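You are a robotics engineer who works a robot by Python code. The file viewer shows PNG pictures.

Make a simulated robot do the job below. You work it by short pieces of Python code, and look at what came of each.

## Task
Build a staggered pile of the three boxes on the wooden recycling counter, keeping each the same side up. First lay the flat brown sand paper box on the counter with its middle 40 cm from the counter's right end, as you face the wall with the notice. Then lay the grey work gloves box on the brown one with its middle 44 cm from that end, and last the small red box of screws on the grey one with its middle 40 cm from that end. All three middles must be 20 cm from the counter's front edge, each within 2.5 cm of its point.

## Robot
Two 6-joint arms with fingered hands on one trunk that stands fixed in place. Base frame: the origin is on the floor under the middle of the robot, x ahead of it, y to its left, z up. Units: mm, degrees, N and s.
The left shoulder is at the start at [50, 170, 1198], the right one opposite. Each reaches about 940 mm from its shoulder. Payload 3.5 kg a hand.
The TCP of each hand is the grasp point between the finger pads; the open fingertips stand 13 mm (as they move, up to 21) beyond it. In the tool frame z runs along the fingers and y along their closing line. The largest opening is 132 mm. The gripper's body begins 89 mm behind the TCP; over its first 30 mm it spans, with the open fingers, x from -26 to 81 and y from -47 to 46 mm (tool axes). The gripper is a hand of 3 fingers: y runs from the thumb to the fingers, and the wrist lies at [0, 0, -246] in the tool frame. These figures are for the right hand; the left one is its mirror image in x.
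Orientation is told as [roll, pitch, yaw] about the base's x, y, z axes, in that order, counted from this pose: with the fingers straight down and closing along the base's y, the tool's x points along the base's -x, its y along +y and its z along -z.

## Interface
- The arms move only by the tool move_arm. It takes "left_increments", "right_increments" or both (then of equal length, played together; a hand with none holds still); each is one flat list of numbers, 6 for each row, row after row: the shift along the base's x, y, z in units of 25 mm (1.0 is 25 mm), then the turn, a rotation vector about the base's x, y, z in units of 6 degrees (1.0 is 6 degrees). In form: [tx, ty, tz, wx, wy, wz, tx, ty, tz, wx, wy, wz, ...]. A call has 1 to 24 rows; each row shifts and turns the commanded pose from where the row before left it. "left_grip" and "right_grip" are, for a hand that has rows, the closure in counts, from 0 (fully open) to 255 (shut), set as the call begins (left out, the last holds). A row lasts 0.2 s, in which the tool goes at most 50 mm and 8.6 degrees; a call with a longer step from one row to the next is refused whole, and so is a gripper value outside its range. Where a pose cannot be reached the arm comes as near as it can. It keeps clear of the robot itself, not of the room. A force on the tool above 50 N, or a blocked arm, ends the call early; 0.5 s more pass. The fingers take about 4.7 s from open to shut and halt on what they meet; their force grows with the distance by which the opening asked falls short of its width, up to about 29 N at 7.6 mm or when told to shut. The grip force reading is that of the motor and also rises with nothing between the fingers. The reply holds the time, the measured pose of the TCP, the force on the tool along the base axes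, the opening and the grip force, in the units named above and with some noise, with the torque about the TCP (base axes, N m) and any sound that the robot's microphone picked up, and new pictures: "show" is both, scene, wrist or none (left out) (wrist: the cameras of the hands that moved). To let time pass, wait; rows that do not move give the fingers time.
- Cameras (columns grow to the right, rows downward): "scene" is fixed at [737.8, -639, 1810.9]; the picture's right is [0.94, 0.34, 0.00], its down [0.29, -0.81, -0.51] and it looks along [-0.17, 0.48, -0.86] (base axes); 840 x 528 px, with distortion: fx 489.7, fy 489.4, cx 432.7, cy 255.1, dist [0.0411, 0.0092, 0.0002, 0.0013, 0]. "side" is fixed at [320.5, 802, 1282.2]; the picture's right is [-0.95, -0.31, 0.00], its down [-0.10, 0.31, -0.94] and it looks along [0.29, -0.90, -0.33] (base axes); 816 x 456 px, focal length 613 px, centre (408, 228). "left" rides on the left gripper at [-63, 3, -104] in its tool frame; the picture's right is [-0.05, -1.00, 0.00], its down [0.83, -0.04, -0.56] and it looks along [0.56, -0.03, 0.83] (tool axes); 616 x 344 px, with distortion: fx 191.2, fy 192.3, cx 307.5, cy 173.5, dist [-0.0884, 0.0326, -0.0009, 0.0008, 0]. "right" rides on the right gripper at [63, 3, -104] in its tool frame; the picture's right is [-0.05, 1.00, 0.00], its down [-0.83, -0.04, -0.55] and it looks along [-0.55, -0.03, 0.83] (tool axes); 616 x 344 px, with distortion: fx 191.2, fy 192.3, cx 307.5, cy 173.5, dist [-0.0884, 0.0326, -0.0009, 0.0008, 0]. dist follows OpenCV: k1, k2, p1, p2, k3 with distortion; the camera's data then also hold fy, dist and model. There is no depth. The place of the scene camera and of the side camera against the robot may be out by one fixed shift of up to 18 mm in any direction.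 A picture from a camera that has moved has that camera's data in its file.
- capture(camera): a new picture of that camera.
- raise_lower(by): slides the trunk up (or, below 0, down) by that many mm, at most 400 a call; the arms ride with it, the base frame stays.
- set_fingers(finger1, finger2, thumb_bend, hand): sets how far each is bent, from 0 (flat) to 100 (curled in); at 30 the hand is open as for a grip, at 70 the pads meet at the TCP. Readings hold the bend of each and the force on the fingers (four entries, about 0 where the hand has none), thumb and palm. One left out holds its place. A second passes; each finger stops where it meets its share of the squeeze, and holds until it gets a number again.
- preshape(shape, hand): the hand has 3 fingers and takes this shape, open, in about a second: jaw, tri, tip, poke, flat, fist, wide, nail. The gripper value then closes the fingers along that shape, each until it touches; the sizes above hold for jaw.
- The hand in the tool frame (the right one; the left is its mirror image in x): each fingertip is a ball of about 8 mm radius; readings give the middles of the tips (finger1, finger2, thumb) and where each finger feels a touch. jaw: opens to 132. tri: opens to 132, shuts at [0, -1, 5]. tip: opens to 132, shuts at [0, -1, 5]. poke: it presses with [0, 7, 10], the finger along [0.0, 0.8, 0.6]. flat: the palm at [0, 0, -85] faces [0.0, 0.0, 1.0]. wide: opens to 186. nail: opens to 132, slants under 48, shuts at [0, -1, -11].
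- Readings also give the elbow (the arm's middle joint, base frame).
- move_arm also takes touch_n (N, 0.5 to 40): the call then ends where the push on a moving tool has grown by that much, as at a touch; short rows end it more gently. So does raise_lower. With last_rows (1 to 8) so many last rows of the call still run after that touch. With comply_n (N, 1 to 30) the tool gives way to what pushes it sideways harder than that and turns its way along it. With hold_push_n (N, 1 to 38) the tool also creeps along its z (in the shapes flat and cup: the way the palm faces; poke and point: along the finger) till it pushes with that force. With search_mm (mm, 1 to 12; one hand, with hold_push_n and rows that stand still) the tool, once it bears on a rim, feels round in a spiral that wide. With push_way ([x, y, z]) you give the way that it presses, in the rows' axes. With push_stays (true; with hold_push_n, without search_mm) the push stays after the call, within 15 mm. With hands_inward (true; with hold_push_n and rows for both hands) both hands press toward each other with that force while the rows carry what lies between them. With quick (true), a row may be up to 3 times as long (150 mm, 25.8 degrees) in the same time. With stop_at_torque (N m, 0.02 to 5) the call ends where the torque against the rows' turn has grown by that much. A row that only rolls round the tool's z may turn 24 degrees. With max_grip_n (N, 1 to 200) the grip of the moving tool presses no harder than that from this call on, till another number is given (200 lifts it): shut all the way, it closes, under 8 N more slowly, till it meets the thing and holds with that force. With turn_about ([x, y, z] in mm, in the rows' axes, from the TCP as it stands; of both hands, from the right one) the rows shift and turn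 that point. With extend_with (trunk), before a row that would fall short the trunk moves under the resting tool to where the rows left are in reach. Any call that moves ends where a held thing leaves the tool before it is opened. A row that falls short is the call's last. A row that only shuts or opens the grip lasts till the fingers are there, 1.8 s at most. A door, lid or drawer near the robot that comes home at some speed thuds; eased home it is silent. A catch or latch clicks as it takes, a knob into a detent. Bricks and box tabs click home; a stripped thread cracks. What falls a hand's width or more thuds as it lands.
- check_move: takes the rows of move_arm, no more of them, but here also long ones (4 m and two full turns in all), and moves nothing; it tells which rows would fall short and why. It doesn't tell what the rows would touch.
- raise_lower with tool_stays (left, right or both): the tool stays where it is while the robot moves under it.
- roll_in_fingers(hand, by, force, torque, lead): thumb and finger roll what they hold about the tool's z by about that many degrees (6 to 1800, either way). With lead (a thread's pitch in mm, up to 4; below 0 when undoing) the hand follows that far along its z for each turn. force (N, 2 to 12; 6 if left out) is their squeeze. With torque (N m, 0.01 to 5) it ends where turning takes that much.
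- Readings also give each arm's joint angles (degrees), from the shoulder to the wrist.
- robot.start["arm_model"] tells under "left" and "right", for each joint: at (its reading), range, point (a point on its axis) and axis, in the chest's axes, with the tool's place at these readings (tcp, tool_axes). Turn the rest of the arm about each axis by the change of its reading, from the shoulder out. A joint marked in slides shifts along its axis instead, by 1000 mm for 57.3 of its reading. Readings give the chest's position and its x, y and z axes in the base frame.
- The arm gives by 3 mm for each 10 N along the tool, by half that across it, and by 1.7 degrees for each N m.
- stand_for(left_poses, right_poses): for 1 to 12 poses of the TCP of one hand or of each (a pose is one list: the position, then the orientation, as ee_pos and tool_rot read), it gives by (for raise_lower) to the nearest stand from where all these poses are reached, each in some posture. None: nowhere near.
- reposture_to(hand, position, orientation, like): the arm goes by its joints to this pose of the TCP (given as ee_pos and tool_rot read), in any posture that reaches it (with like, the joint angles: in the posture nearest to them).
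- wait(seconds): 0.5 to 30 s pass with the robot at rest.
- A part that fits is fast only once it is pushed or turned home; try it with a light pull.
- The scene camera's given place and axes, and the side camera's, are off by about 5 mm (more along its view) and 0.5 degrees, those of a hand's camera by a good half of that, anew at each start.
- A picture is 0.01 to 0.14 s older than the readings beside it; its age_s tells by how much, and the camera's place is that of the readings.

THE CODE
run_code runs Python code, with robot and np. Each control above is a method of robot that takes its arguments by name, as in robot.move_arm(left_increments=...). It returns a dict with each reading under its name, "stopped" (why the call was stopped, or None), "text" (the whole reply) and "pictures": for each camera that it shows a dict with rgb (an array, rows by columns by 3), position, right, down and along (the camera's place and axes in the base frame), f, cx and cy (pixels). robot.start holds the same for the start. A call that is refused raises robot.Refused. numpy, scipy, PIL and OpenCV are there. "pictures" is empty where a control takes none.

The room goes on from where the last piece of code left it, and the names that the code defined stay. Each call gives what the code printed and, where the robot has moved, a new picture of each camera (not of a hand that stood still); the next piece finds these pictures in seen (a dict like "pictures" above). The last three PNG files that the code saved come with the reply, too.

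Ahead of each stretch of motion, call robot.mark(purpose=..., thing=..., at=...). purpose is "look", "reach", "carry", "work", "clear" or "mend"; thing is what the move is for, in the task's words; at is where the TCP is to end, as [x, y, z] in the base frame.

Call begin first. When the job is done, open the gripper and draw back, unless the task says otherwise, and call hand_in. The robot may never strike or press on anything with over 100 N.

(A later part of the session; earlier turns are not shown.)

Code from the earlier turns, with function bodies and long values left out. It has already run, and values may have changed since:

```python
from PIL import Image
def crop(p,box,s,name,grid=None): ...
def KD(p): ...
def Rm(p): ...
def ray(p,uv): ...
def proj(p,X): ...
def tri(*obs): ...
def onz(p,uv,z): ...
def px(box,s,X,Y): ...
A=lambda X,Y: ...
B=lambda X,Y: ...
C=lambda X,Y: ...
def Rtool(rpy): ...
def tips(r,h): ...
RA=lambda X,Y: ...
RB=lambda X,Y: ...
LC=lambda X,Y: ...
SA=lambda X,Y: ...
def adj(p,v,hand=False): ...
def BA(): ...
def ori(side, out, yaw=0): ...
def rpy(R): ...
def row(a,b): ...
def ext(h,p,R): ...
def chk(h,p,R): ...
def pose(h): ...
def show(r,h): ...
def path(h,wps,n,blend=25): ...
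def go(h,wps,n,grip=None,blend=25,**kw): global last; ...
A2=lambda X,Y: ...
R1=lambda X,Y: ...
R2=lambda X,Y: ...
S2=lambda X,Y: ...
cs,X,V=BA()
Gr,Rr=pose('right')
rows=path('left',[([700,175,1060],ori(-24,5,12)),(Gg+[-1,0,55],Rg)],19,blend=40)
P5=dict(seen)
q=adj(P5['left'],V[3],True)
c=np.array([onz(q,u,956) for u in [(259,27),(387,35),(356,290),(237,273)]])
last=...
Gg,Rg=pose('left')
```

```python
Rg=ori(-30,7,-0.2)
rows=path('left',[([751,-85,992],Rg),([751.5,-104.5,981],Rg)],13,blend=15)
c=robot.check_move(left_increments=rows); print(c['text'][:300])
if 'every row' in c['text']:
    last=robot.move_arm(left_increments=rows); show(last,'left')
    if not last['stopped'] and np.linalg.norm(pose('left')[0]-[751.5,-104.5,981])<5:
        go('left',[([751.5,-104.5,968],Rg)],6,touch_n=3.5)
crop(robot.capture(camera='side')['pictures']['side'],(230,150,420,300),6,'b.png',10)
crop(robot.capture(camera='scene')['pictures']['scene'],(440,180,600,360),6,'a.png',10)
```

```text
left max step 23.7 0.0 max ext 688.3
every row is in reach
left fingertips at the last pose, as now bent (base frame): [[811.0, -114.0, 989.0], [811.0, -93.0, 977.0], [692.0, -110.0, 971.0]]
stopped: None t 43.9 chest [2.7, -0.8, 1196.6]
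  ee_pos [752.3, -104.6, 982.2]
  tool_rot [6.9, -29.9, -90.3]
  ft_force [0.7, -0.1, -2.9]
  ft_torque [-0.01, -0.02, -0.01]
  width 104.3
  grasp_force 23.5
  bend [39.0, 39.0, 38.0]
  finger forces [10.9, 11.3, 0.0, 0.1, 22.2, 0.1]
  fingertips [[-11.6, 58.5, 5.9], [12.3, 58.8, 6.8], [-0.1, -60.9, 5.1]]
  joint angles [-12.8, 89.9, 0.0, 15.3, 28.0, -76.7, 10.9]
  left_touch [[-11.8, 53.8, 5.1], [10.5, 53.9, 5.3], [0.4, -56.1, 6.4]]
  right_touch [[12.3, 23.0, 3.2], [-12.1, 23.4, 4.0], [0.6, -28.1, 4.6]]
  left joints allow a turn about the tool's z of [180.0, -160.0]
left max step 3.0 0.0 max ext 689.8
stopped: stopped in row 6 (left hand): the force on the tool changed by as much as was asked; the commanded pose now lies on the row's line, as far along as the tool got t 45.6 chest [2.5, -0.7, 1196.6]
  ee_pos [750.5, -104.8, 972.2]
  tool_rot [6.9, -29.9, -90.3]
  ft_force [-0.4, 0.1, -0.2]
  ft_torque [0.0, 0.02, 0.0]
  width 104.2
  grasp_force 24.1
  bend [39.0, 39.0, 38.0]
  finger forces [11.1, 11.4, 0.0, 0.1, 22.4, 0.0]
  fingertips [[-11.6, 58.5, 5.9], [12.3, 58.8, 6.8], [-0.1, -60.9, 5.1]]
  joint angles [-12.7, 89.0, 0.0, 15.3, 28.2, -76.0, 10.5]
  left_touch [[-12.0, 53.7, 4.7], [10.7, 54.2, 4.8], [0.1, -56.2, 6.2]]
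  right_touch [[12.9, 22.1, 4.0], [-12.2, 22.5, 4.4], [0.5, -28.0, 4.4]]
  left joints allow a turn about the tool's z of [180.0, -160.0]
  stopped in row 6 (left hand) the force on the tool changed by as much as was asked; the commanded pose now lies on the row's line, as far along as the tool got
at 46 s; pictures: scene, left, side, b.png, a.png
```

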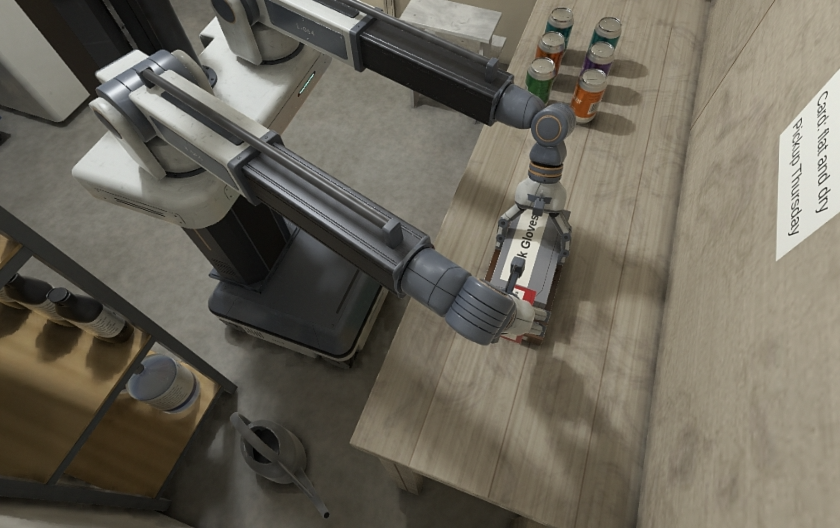

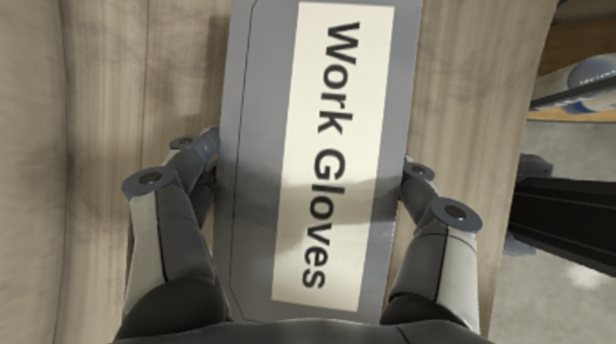

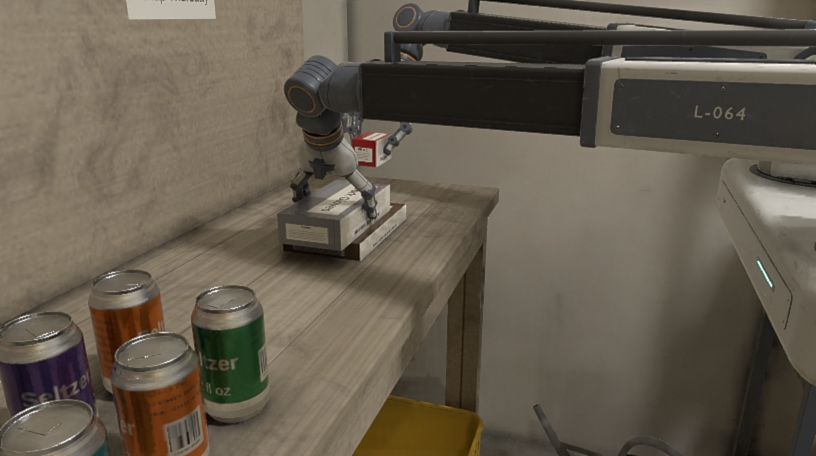

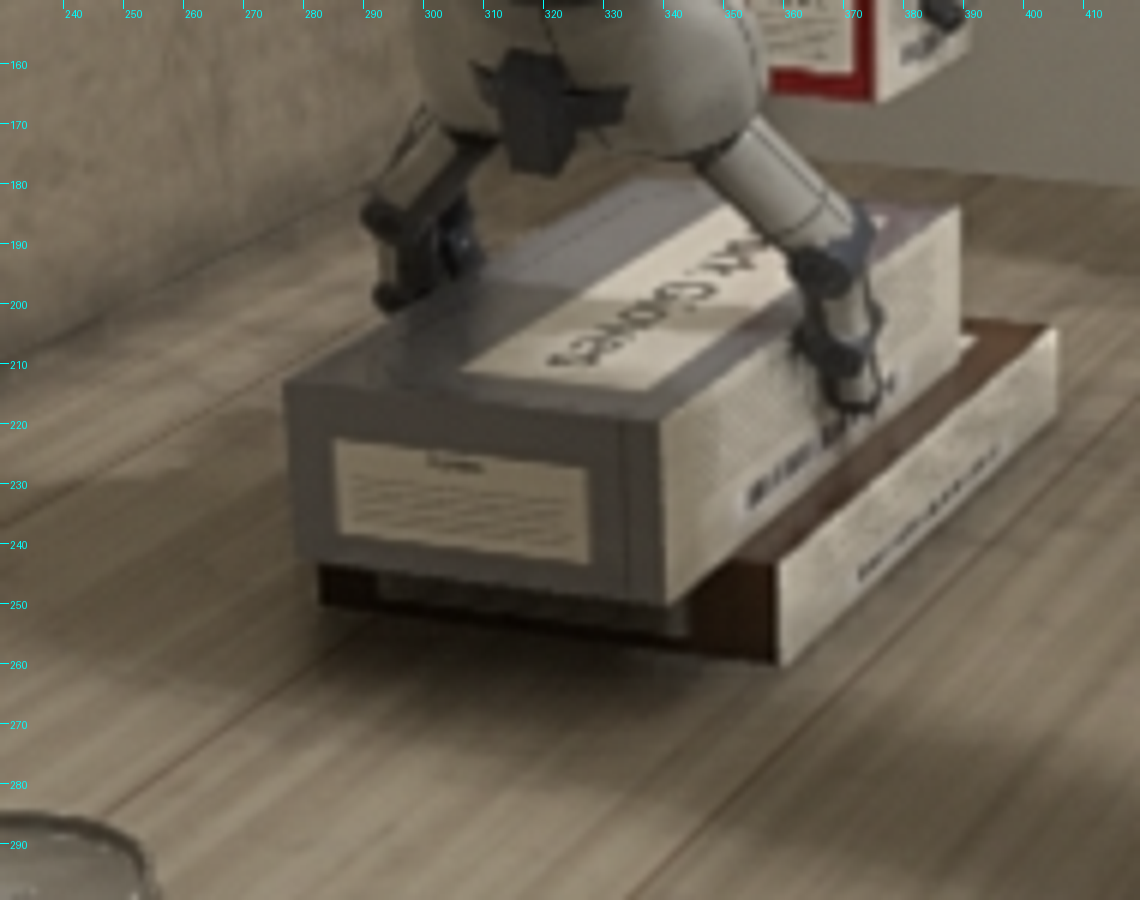

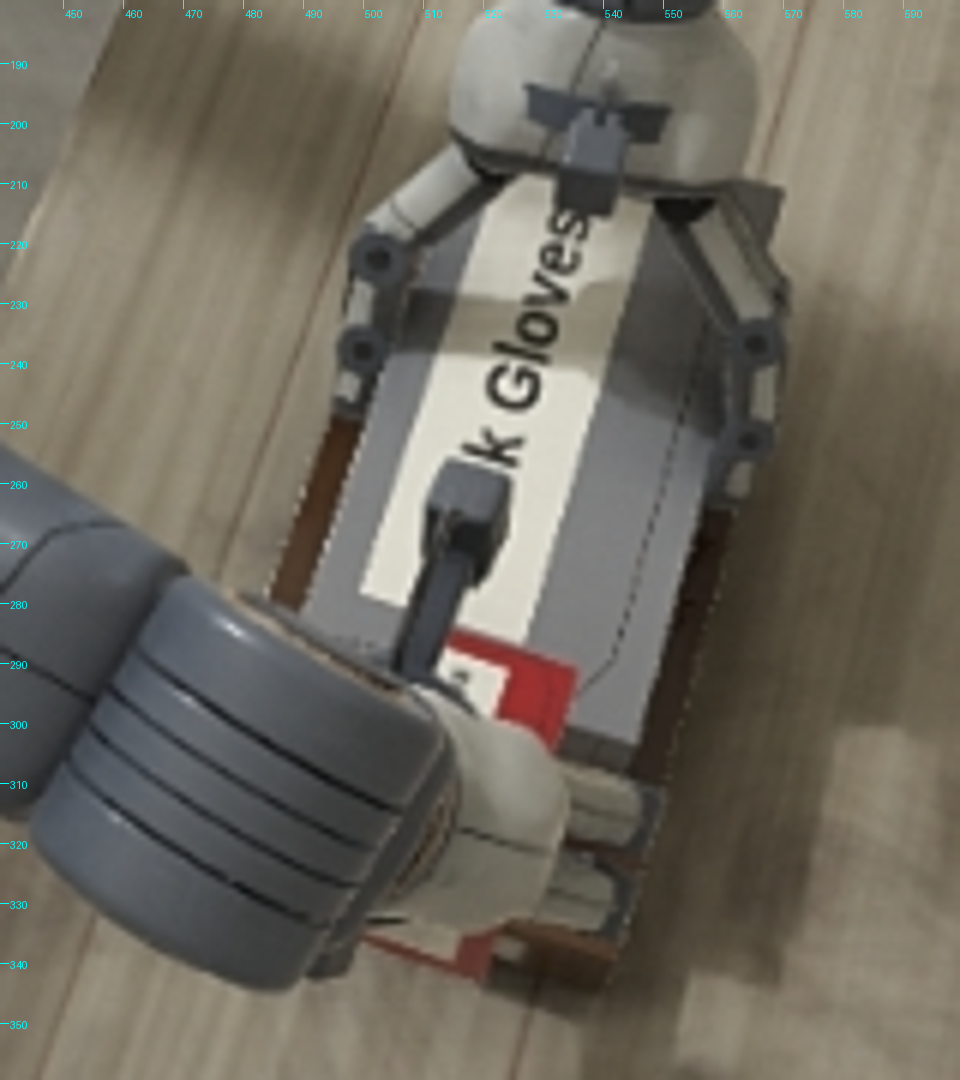

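```python
robot.mark(purpose='clear',thing='grey work gloves box',at=[680,100,1090])
rows=[0.]*6*5+path('left',[([749,-70,1045],Rg),([680,100,1090],Rg)],12,blend=25)
last=robot.move_arm(left_increments=rows,left_grip=0); show(last,'left')
rows=path('right',[([752.5,-170,1042],Rr),([752.5,-151,1028],Rr)],9,blend=15)
print(robot.check_move(right_increments=rows)['text'])
print((np.array([752.5,-151,1028])+np.array(last['right_fingertips'])@Rr.T).round(1))
Image.fromarray(robot.capture(camera='right')['pictures']['right']['rgb']).save('c.png')
```

```text
left max step 28.6 0.1 max ext 688.2
stopped: None t 50.5 chest [2.4, -0.5, 1196.6]
  ee_pos [681.1, 101.6, 1089.5]
  tool_rot [7.2, -30.1, -89.8]
  ft_force [0.0, 0.7, -0.7]
  ft_torque [-0.04, 0.02, 0.02]
  width 131.9
  grasp_force 0.0
  bend [30.0, 30.0, 30.0]
  finger forces [0.0, 0.0, 0.0, 0.0, 0.1, 0.0]
  fingertips [[-11.8, 74.3, 5.4], [12.0, 74.4, 5.6], [-0.6, -75.1, 4.3]]
  joint angles [5.1, 99.9, 0.0, 10.9, 30.4, -93.9, 0.7]
  right_touch [[11.4, 23.3, 3.6], [-12.3, 22.8, 3.5], [0.2, -28.1, 4.6]]
  left joints allow a turn about the tool's z of [170.0, -170.0]
right max step 18.6 0.1 max ext 695.9
every row is in reach
right fingertips at the last pose, as now bent (base frame): [[780.0, -141.0, 1033.0], [780.0, -162.0, 1022.0], [720.0, -147.0, 1019.0]]
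[[ 781.6 -140.3 1033.8]
 [ 781.  -161.2 1022.9]
 [ 720.7 -146.4 1019.2]]
at 50 s; pictures: scene, left, side, c.png
```

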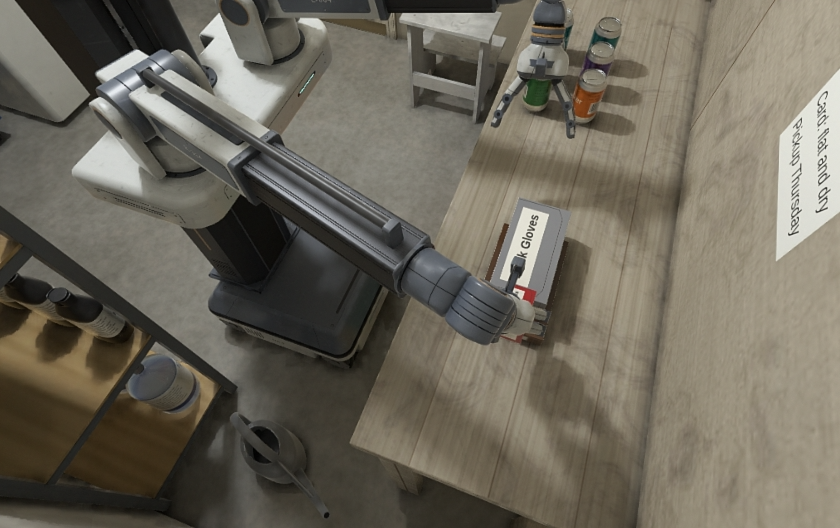

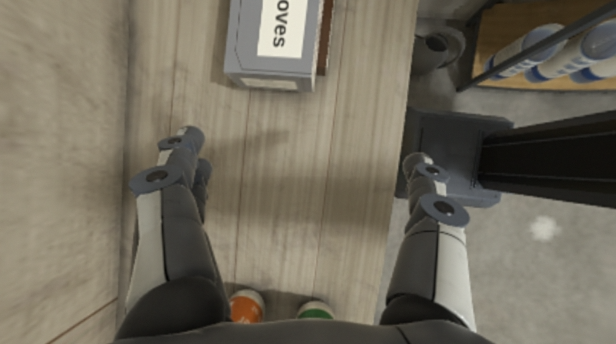

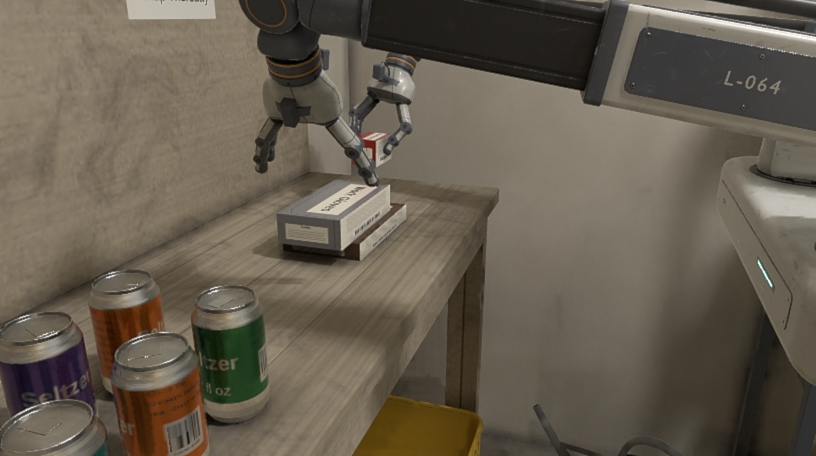

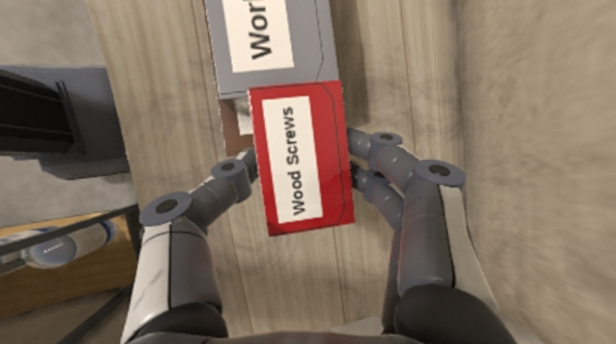

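```python
robot.mark(purpose='carry',thing='red box of screws',at=[752.5,-151,1019])
last=robot.move_arm(right_increments=rows); show(last,'right')
if not last['stopped'] and np.linalg.norm(pose('right')[0]-[752.5,-151,1028])<5:
    go('right',[([752.5,-151,1015],Rr)],6,touch_n=3.5)
crop(robot.capture(camera='side')['pictures']['side'],(260,120,430,280),6,'b.png',10)
```

```text
stopped: None t 52.6 chest [1.9, 0.6, 1196.6]
  ee_pos [751.6, -150.4, 1027.2]
  tool_rot [10.0, 28.0, -90.1]
  ft_force [-0.3, -0.6, -3.1]
  ft_torque [-0.03, 0.02, 0.0]
  width 45.6
  grasp_force 20.7
  bend [58.0, 58.0, 55.0]
  finger forces [9.4, 9.0, 0.1, 0.0, 18.3, 0.1]
  fingertips [[12.2, 28.6, 5.0], [-11.4, 28.1, 4.8], [-0.1, -33.1, 4.1]]
  joint angles [8.3, 94.0, 0.0, 14.0, 28.8, -87.2, -5.4]
  right_touch [[12.1, 22.9, 3.8], [-12.3, 22.4, 4.4], [0.0, -28.5, 4.3]]
  right joints allow a turn about the tool's z of [170.0, -160.0]
right max step 2.6 0.0 max ext 666.1
stopped: stopped in row 6 (right hand): the force on the tool changed by as much as was asked; the commanded pose now lies on the row's line, as far along as the tool got t 54.4 chest [1.8, 0.6, 1196.5]
  ee_pos [753.0, -152.3, 1017.8]
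  tool_rot [9.9, 28.0, -90.1]
  ft_force [0.3, -0.7, -3.4]
  ft_torque [0.0, 0.0, -0.02]
  width 46.0
  grasp_force 19.8
  bend [58.0, 58.0, 55.0]
  finger forces [10.3, 9.5, 0.1, 0.1, 19.5, 0.0]
  fingertips [[12.2, 28.6, 5.0], [-11.6, 29.4, 5.4], [0.0, -32.8, 3.3]]
  joint angles [8.3, 93.2, 0.0, 14.1, 28.9, -86.7, -5.7]
  right_touch [[11.8, 23.2, 4.5], [-12.1, 22.6, 3.7], [0.2, -27.2, 4.1]]
  right joints allow a turn about the tool's z of [170.0, -160.0]
  stopped in row 6 (right hand) the force on the tool changed by as much as was asked; the commanded pose now lies on the row's line, as far along as the tool got
at 54 s; pictures: scene, right, side, b.png
```

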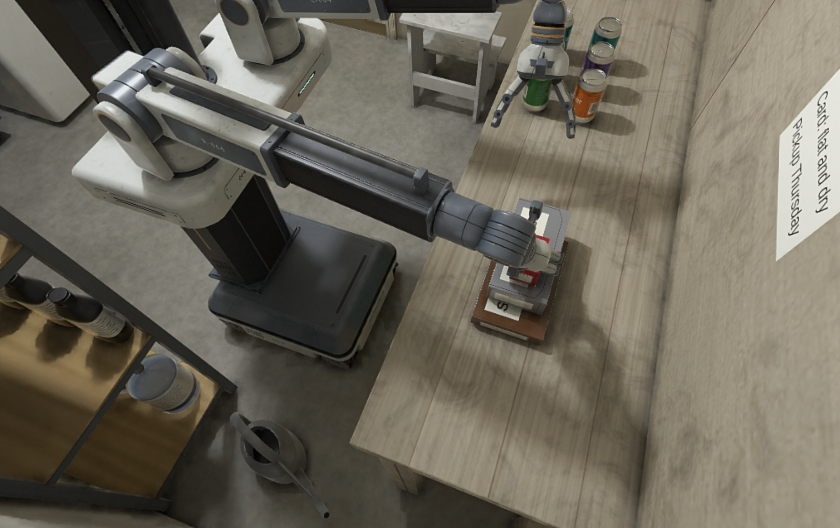

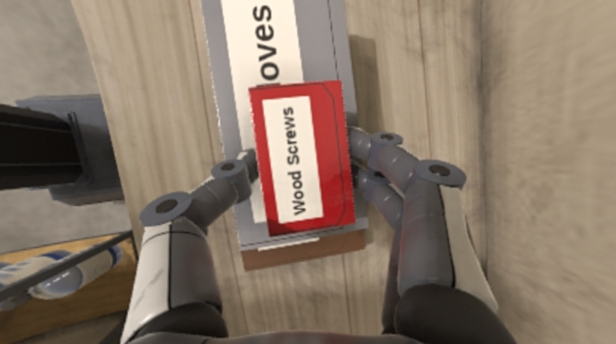

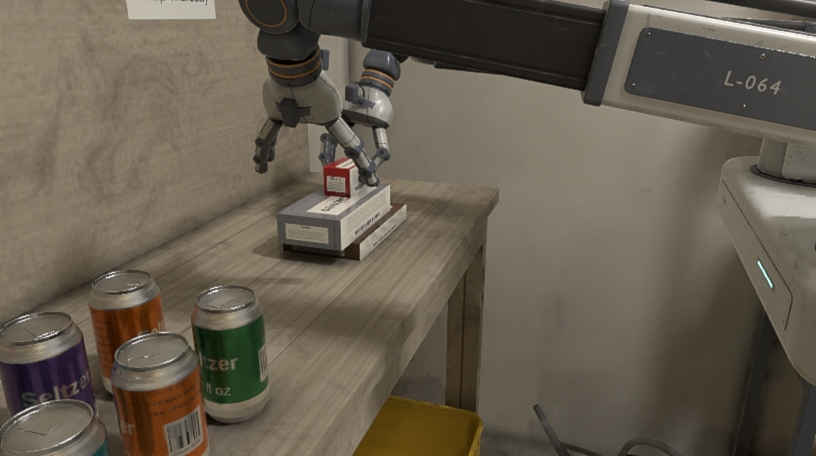

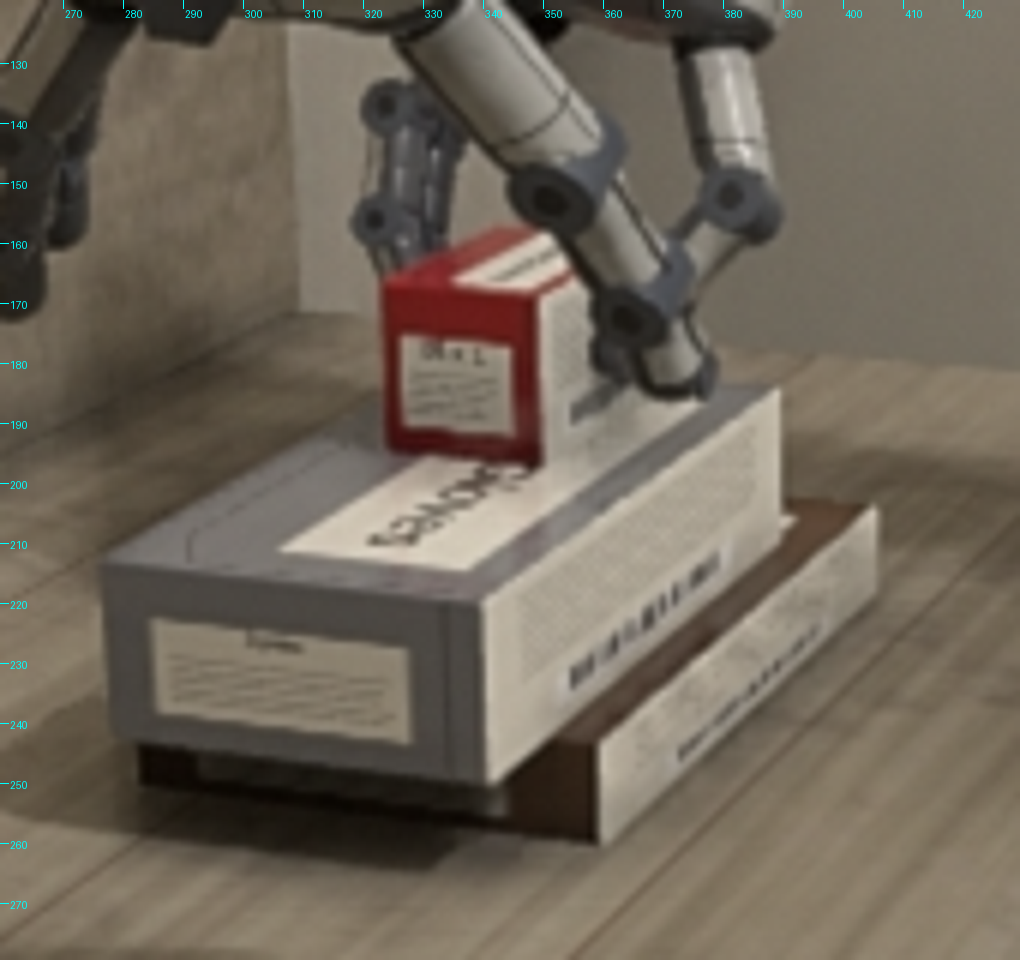

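```python
robot.mark(purpose='clear',thing='red box of screws',at=[630,-270,1140])
rows=[0,0,-0.03,0,0,0]+[0.]*6*4+path('right',[([746,-175,1090],Rr),([630,-270,1140],Rr)],12,blend=25)
last=robot.move_arm(right_increments=rows,right_grip=0); show(last,'right')
F={c:robot.capture(camera=c)['pictures'][c] for c in ('scene','side')}
crop(F['side'],(260,120,430,280),6,'b.png',10)
crop(F['scene'],(440,180,600,360),6,'a.png',10)
```

```text
right max step 24.8 0.1 max ext 668.2
stopped: None t 59.8 chest [1.5, 0.4, 1196.6]
  ee_pos [629.7, -270.2, 1139.5]
  tool_rot [10.8, 27.7, -90.1]
  ft_force [0.0, -0.1, 0.1]
  ft_torque [0.02, 0.03, 0.0]
  width 185.8
  grasp_force 0.1
  bend [2.0, 3.0, 0.0]
  finger forces [0.1, 0.0, 0.0, 0.0, 0.0, 0.1]
  fingertips [[12.1, 102.6, -11.6], [-11.7, 102.5, -12.2], [0.1, -101.6, -16.4]]
  joint angles [21.8, 105.5, 0.0, 9.9, 30.5, -103.0, -11.2]
  right joints allow a turn about the tool's z of [180.0, -160.0]
at 60 s; pictures: scene, right, side, b.png, a.png
```

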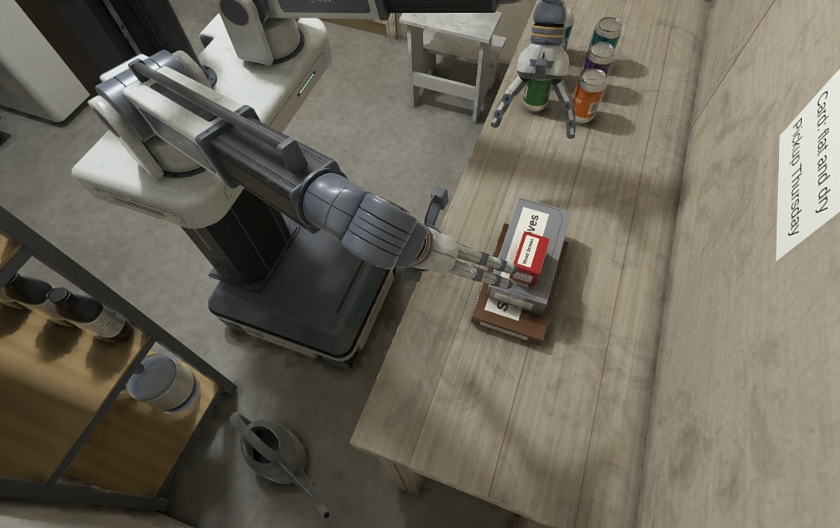

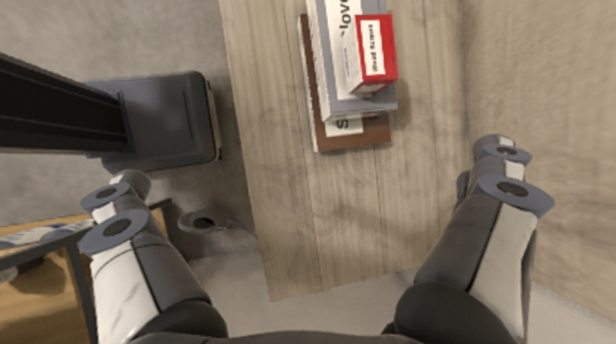

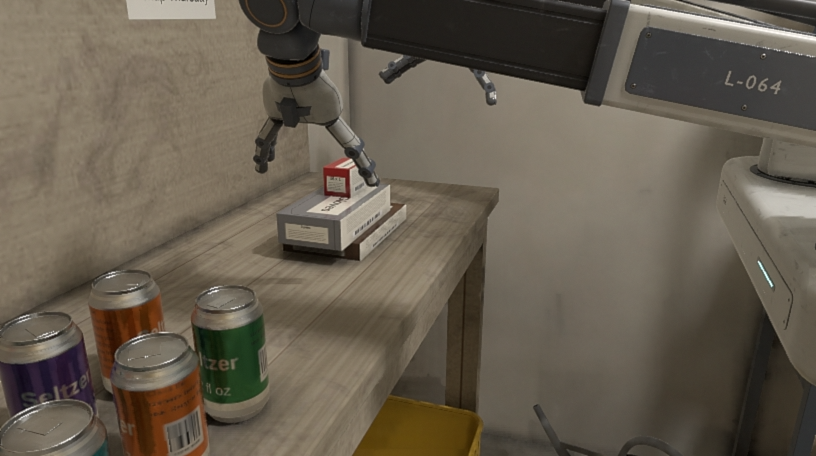

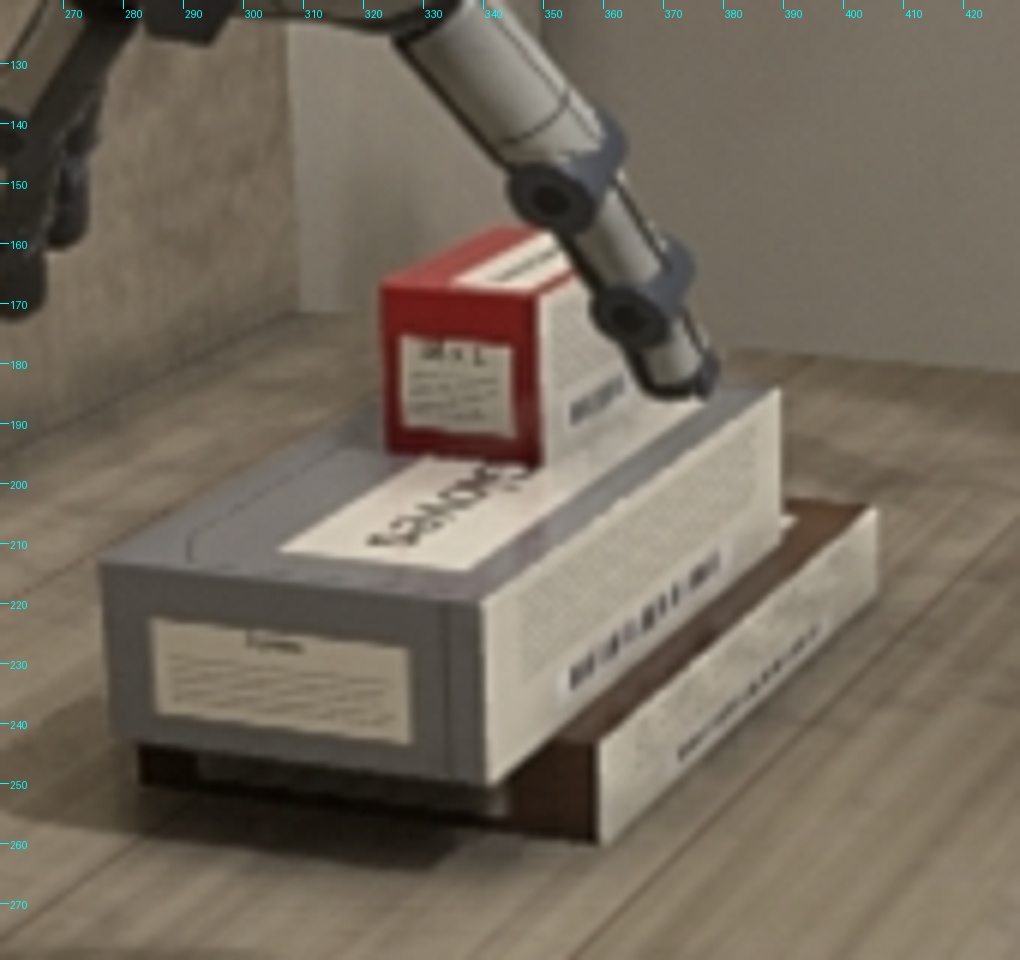

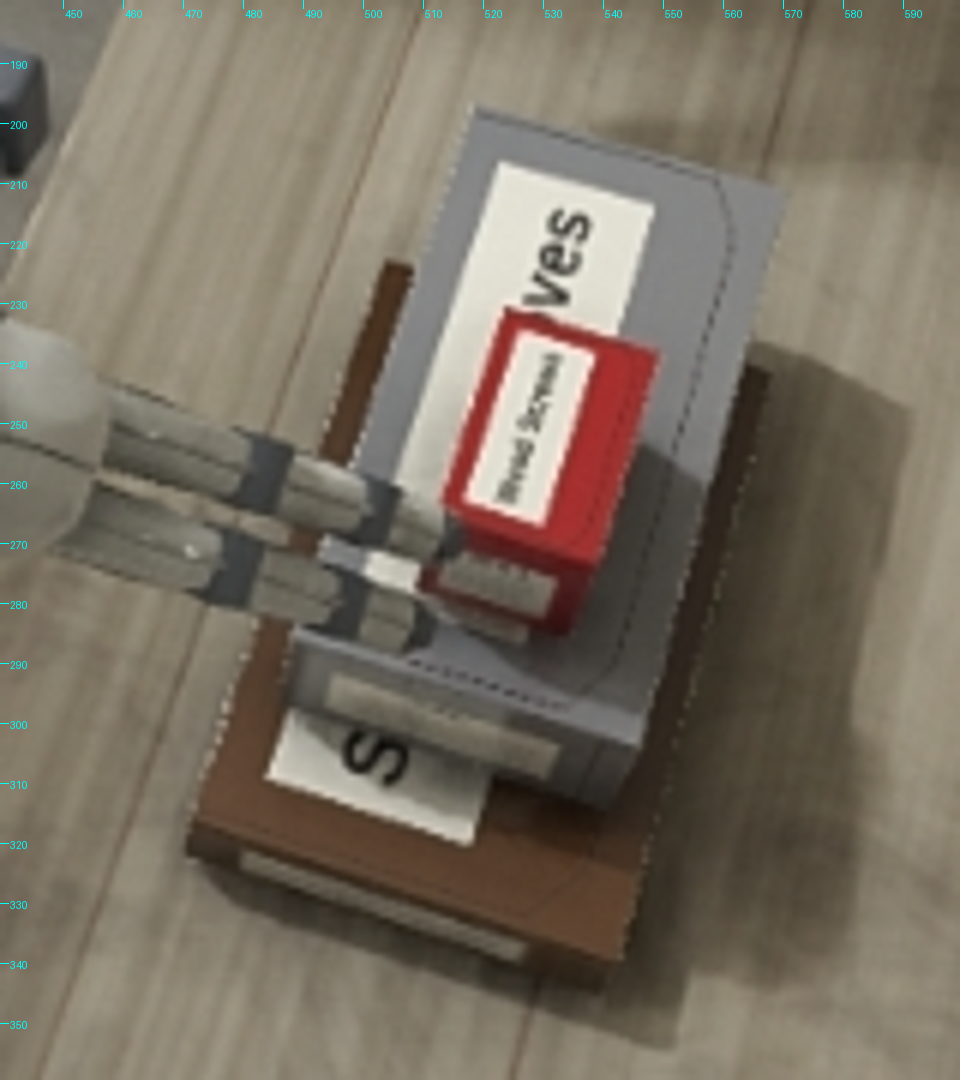

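```python
s_=cs['scene']
xf=np.mean([onz(s_,u,905.5)[0] for u in (A(436,112),A(484,0),B(0,322))]); ye=np.mean([onz(s_,u,905.5)[1] for u in (A(97,913),A(396,1025),A(795,1188))])
for n,z,us in [('brown',935.5,[(386,259),(769,369),(621,961),(188,823)]),('grey',985.5,[(473,102),(785,189),(638,746),(288,641)]),('red',1035.5,[(505,308),(661,350),(600,562),(438,516)])]:
    c=np.mean([onz(s_,A2(*u),z) for u in us],0); print(n,'from right end',round(c[1]-ye,1),'from front',round(c[0]-xf,1))
print(tips(last,'right').round(),tips(last,'left').round())
```

```text
brown from right end 398.3 from front 200.6
grey from right end 441.8 from front 199.7
red from right end 400.8 from front 202.0
[[ 728. -274. 1172.]
 [ 728. -295. 1162.]
 [ 527. -269. 1137.]] [[ 756.   93. 1099.]
 [ 756.  114. 1087.]
 [ 607.   94. 1078.]]
at 60 s; pictures: none, as the robot has not moved
```

Request:
hand_in()

```text
Handed in.
```

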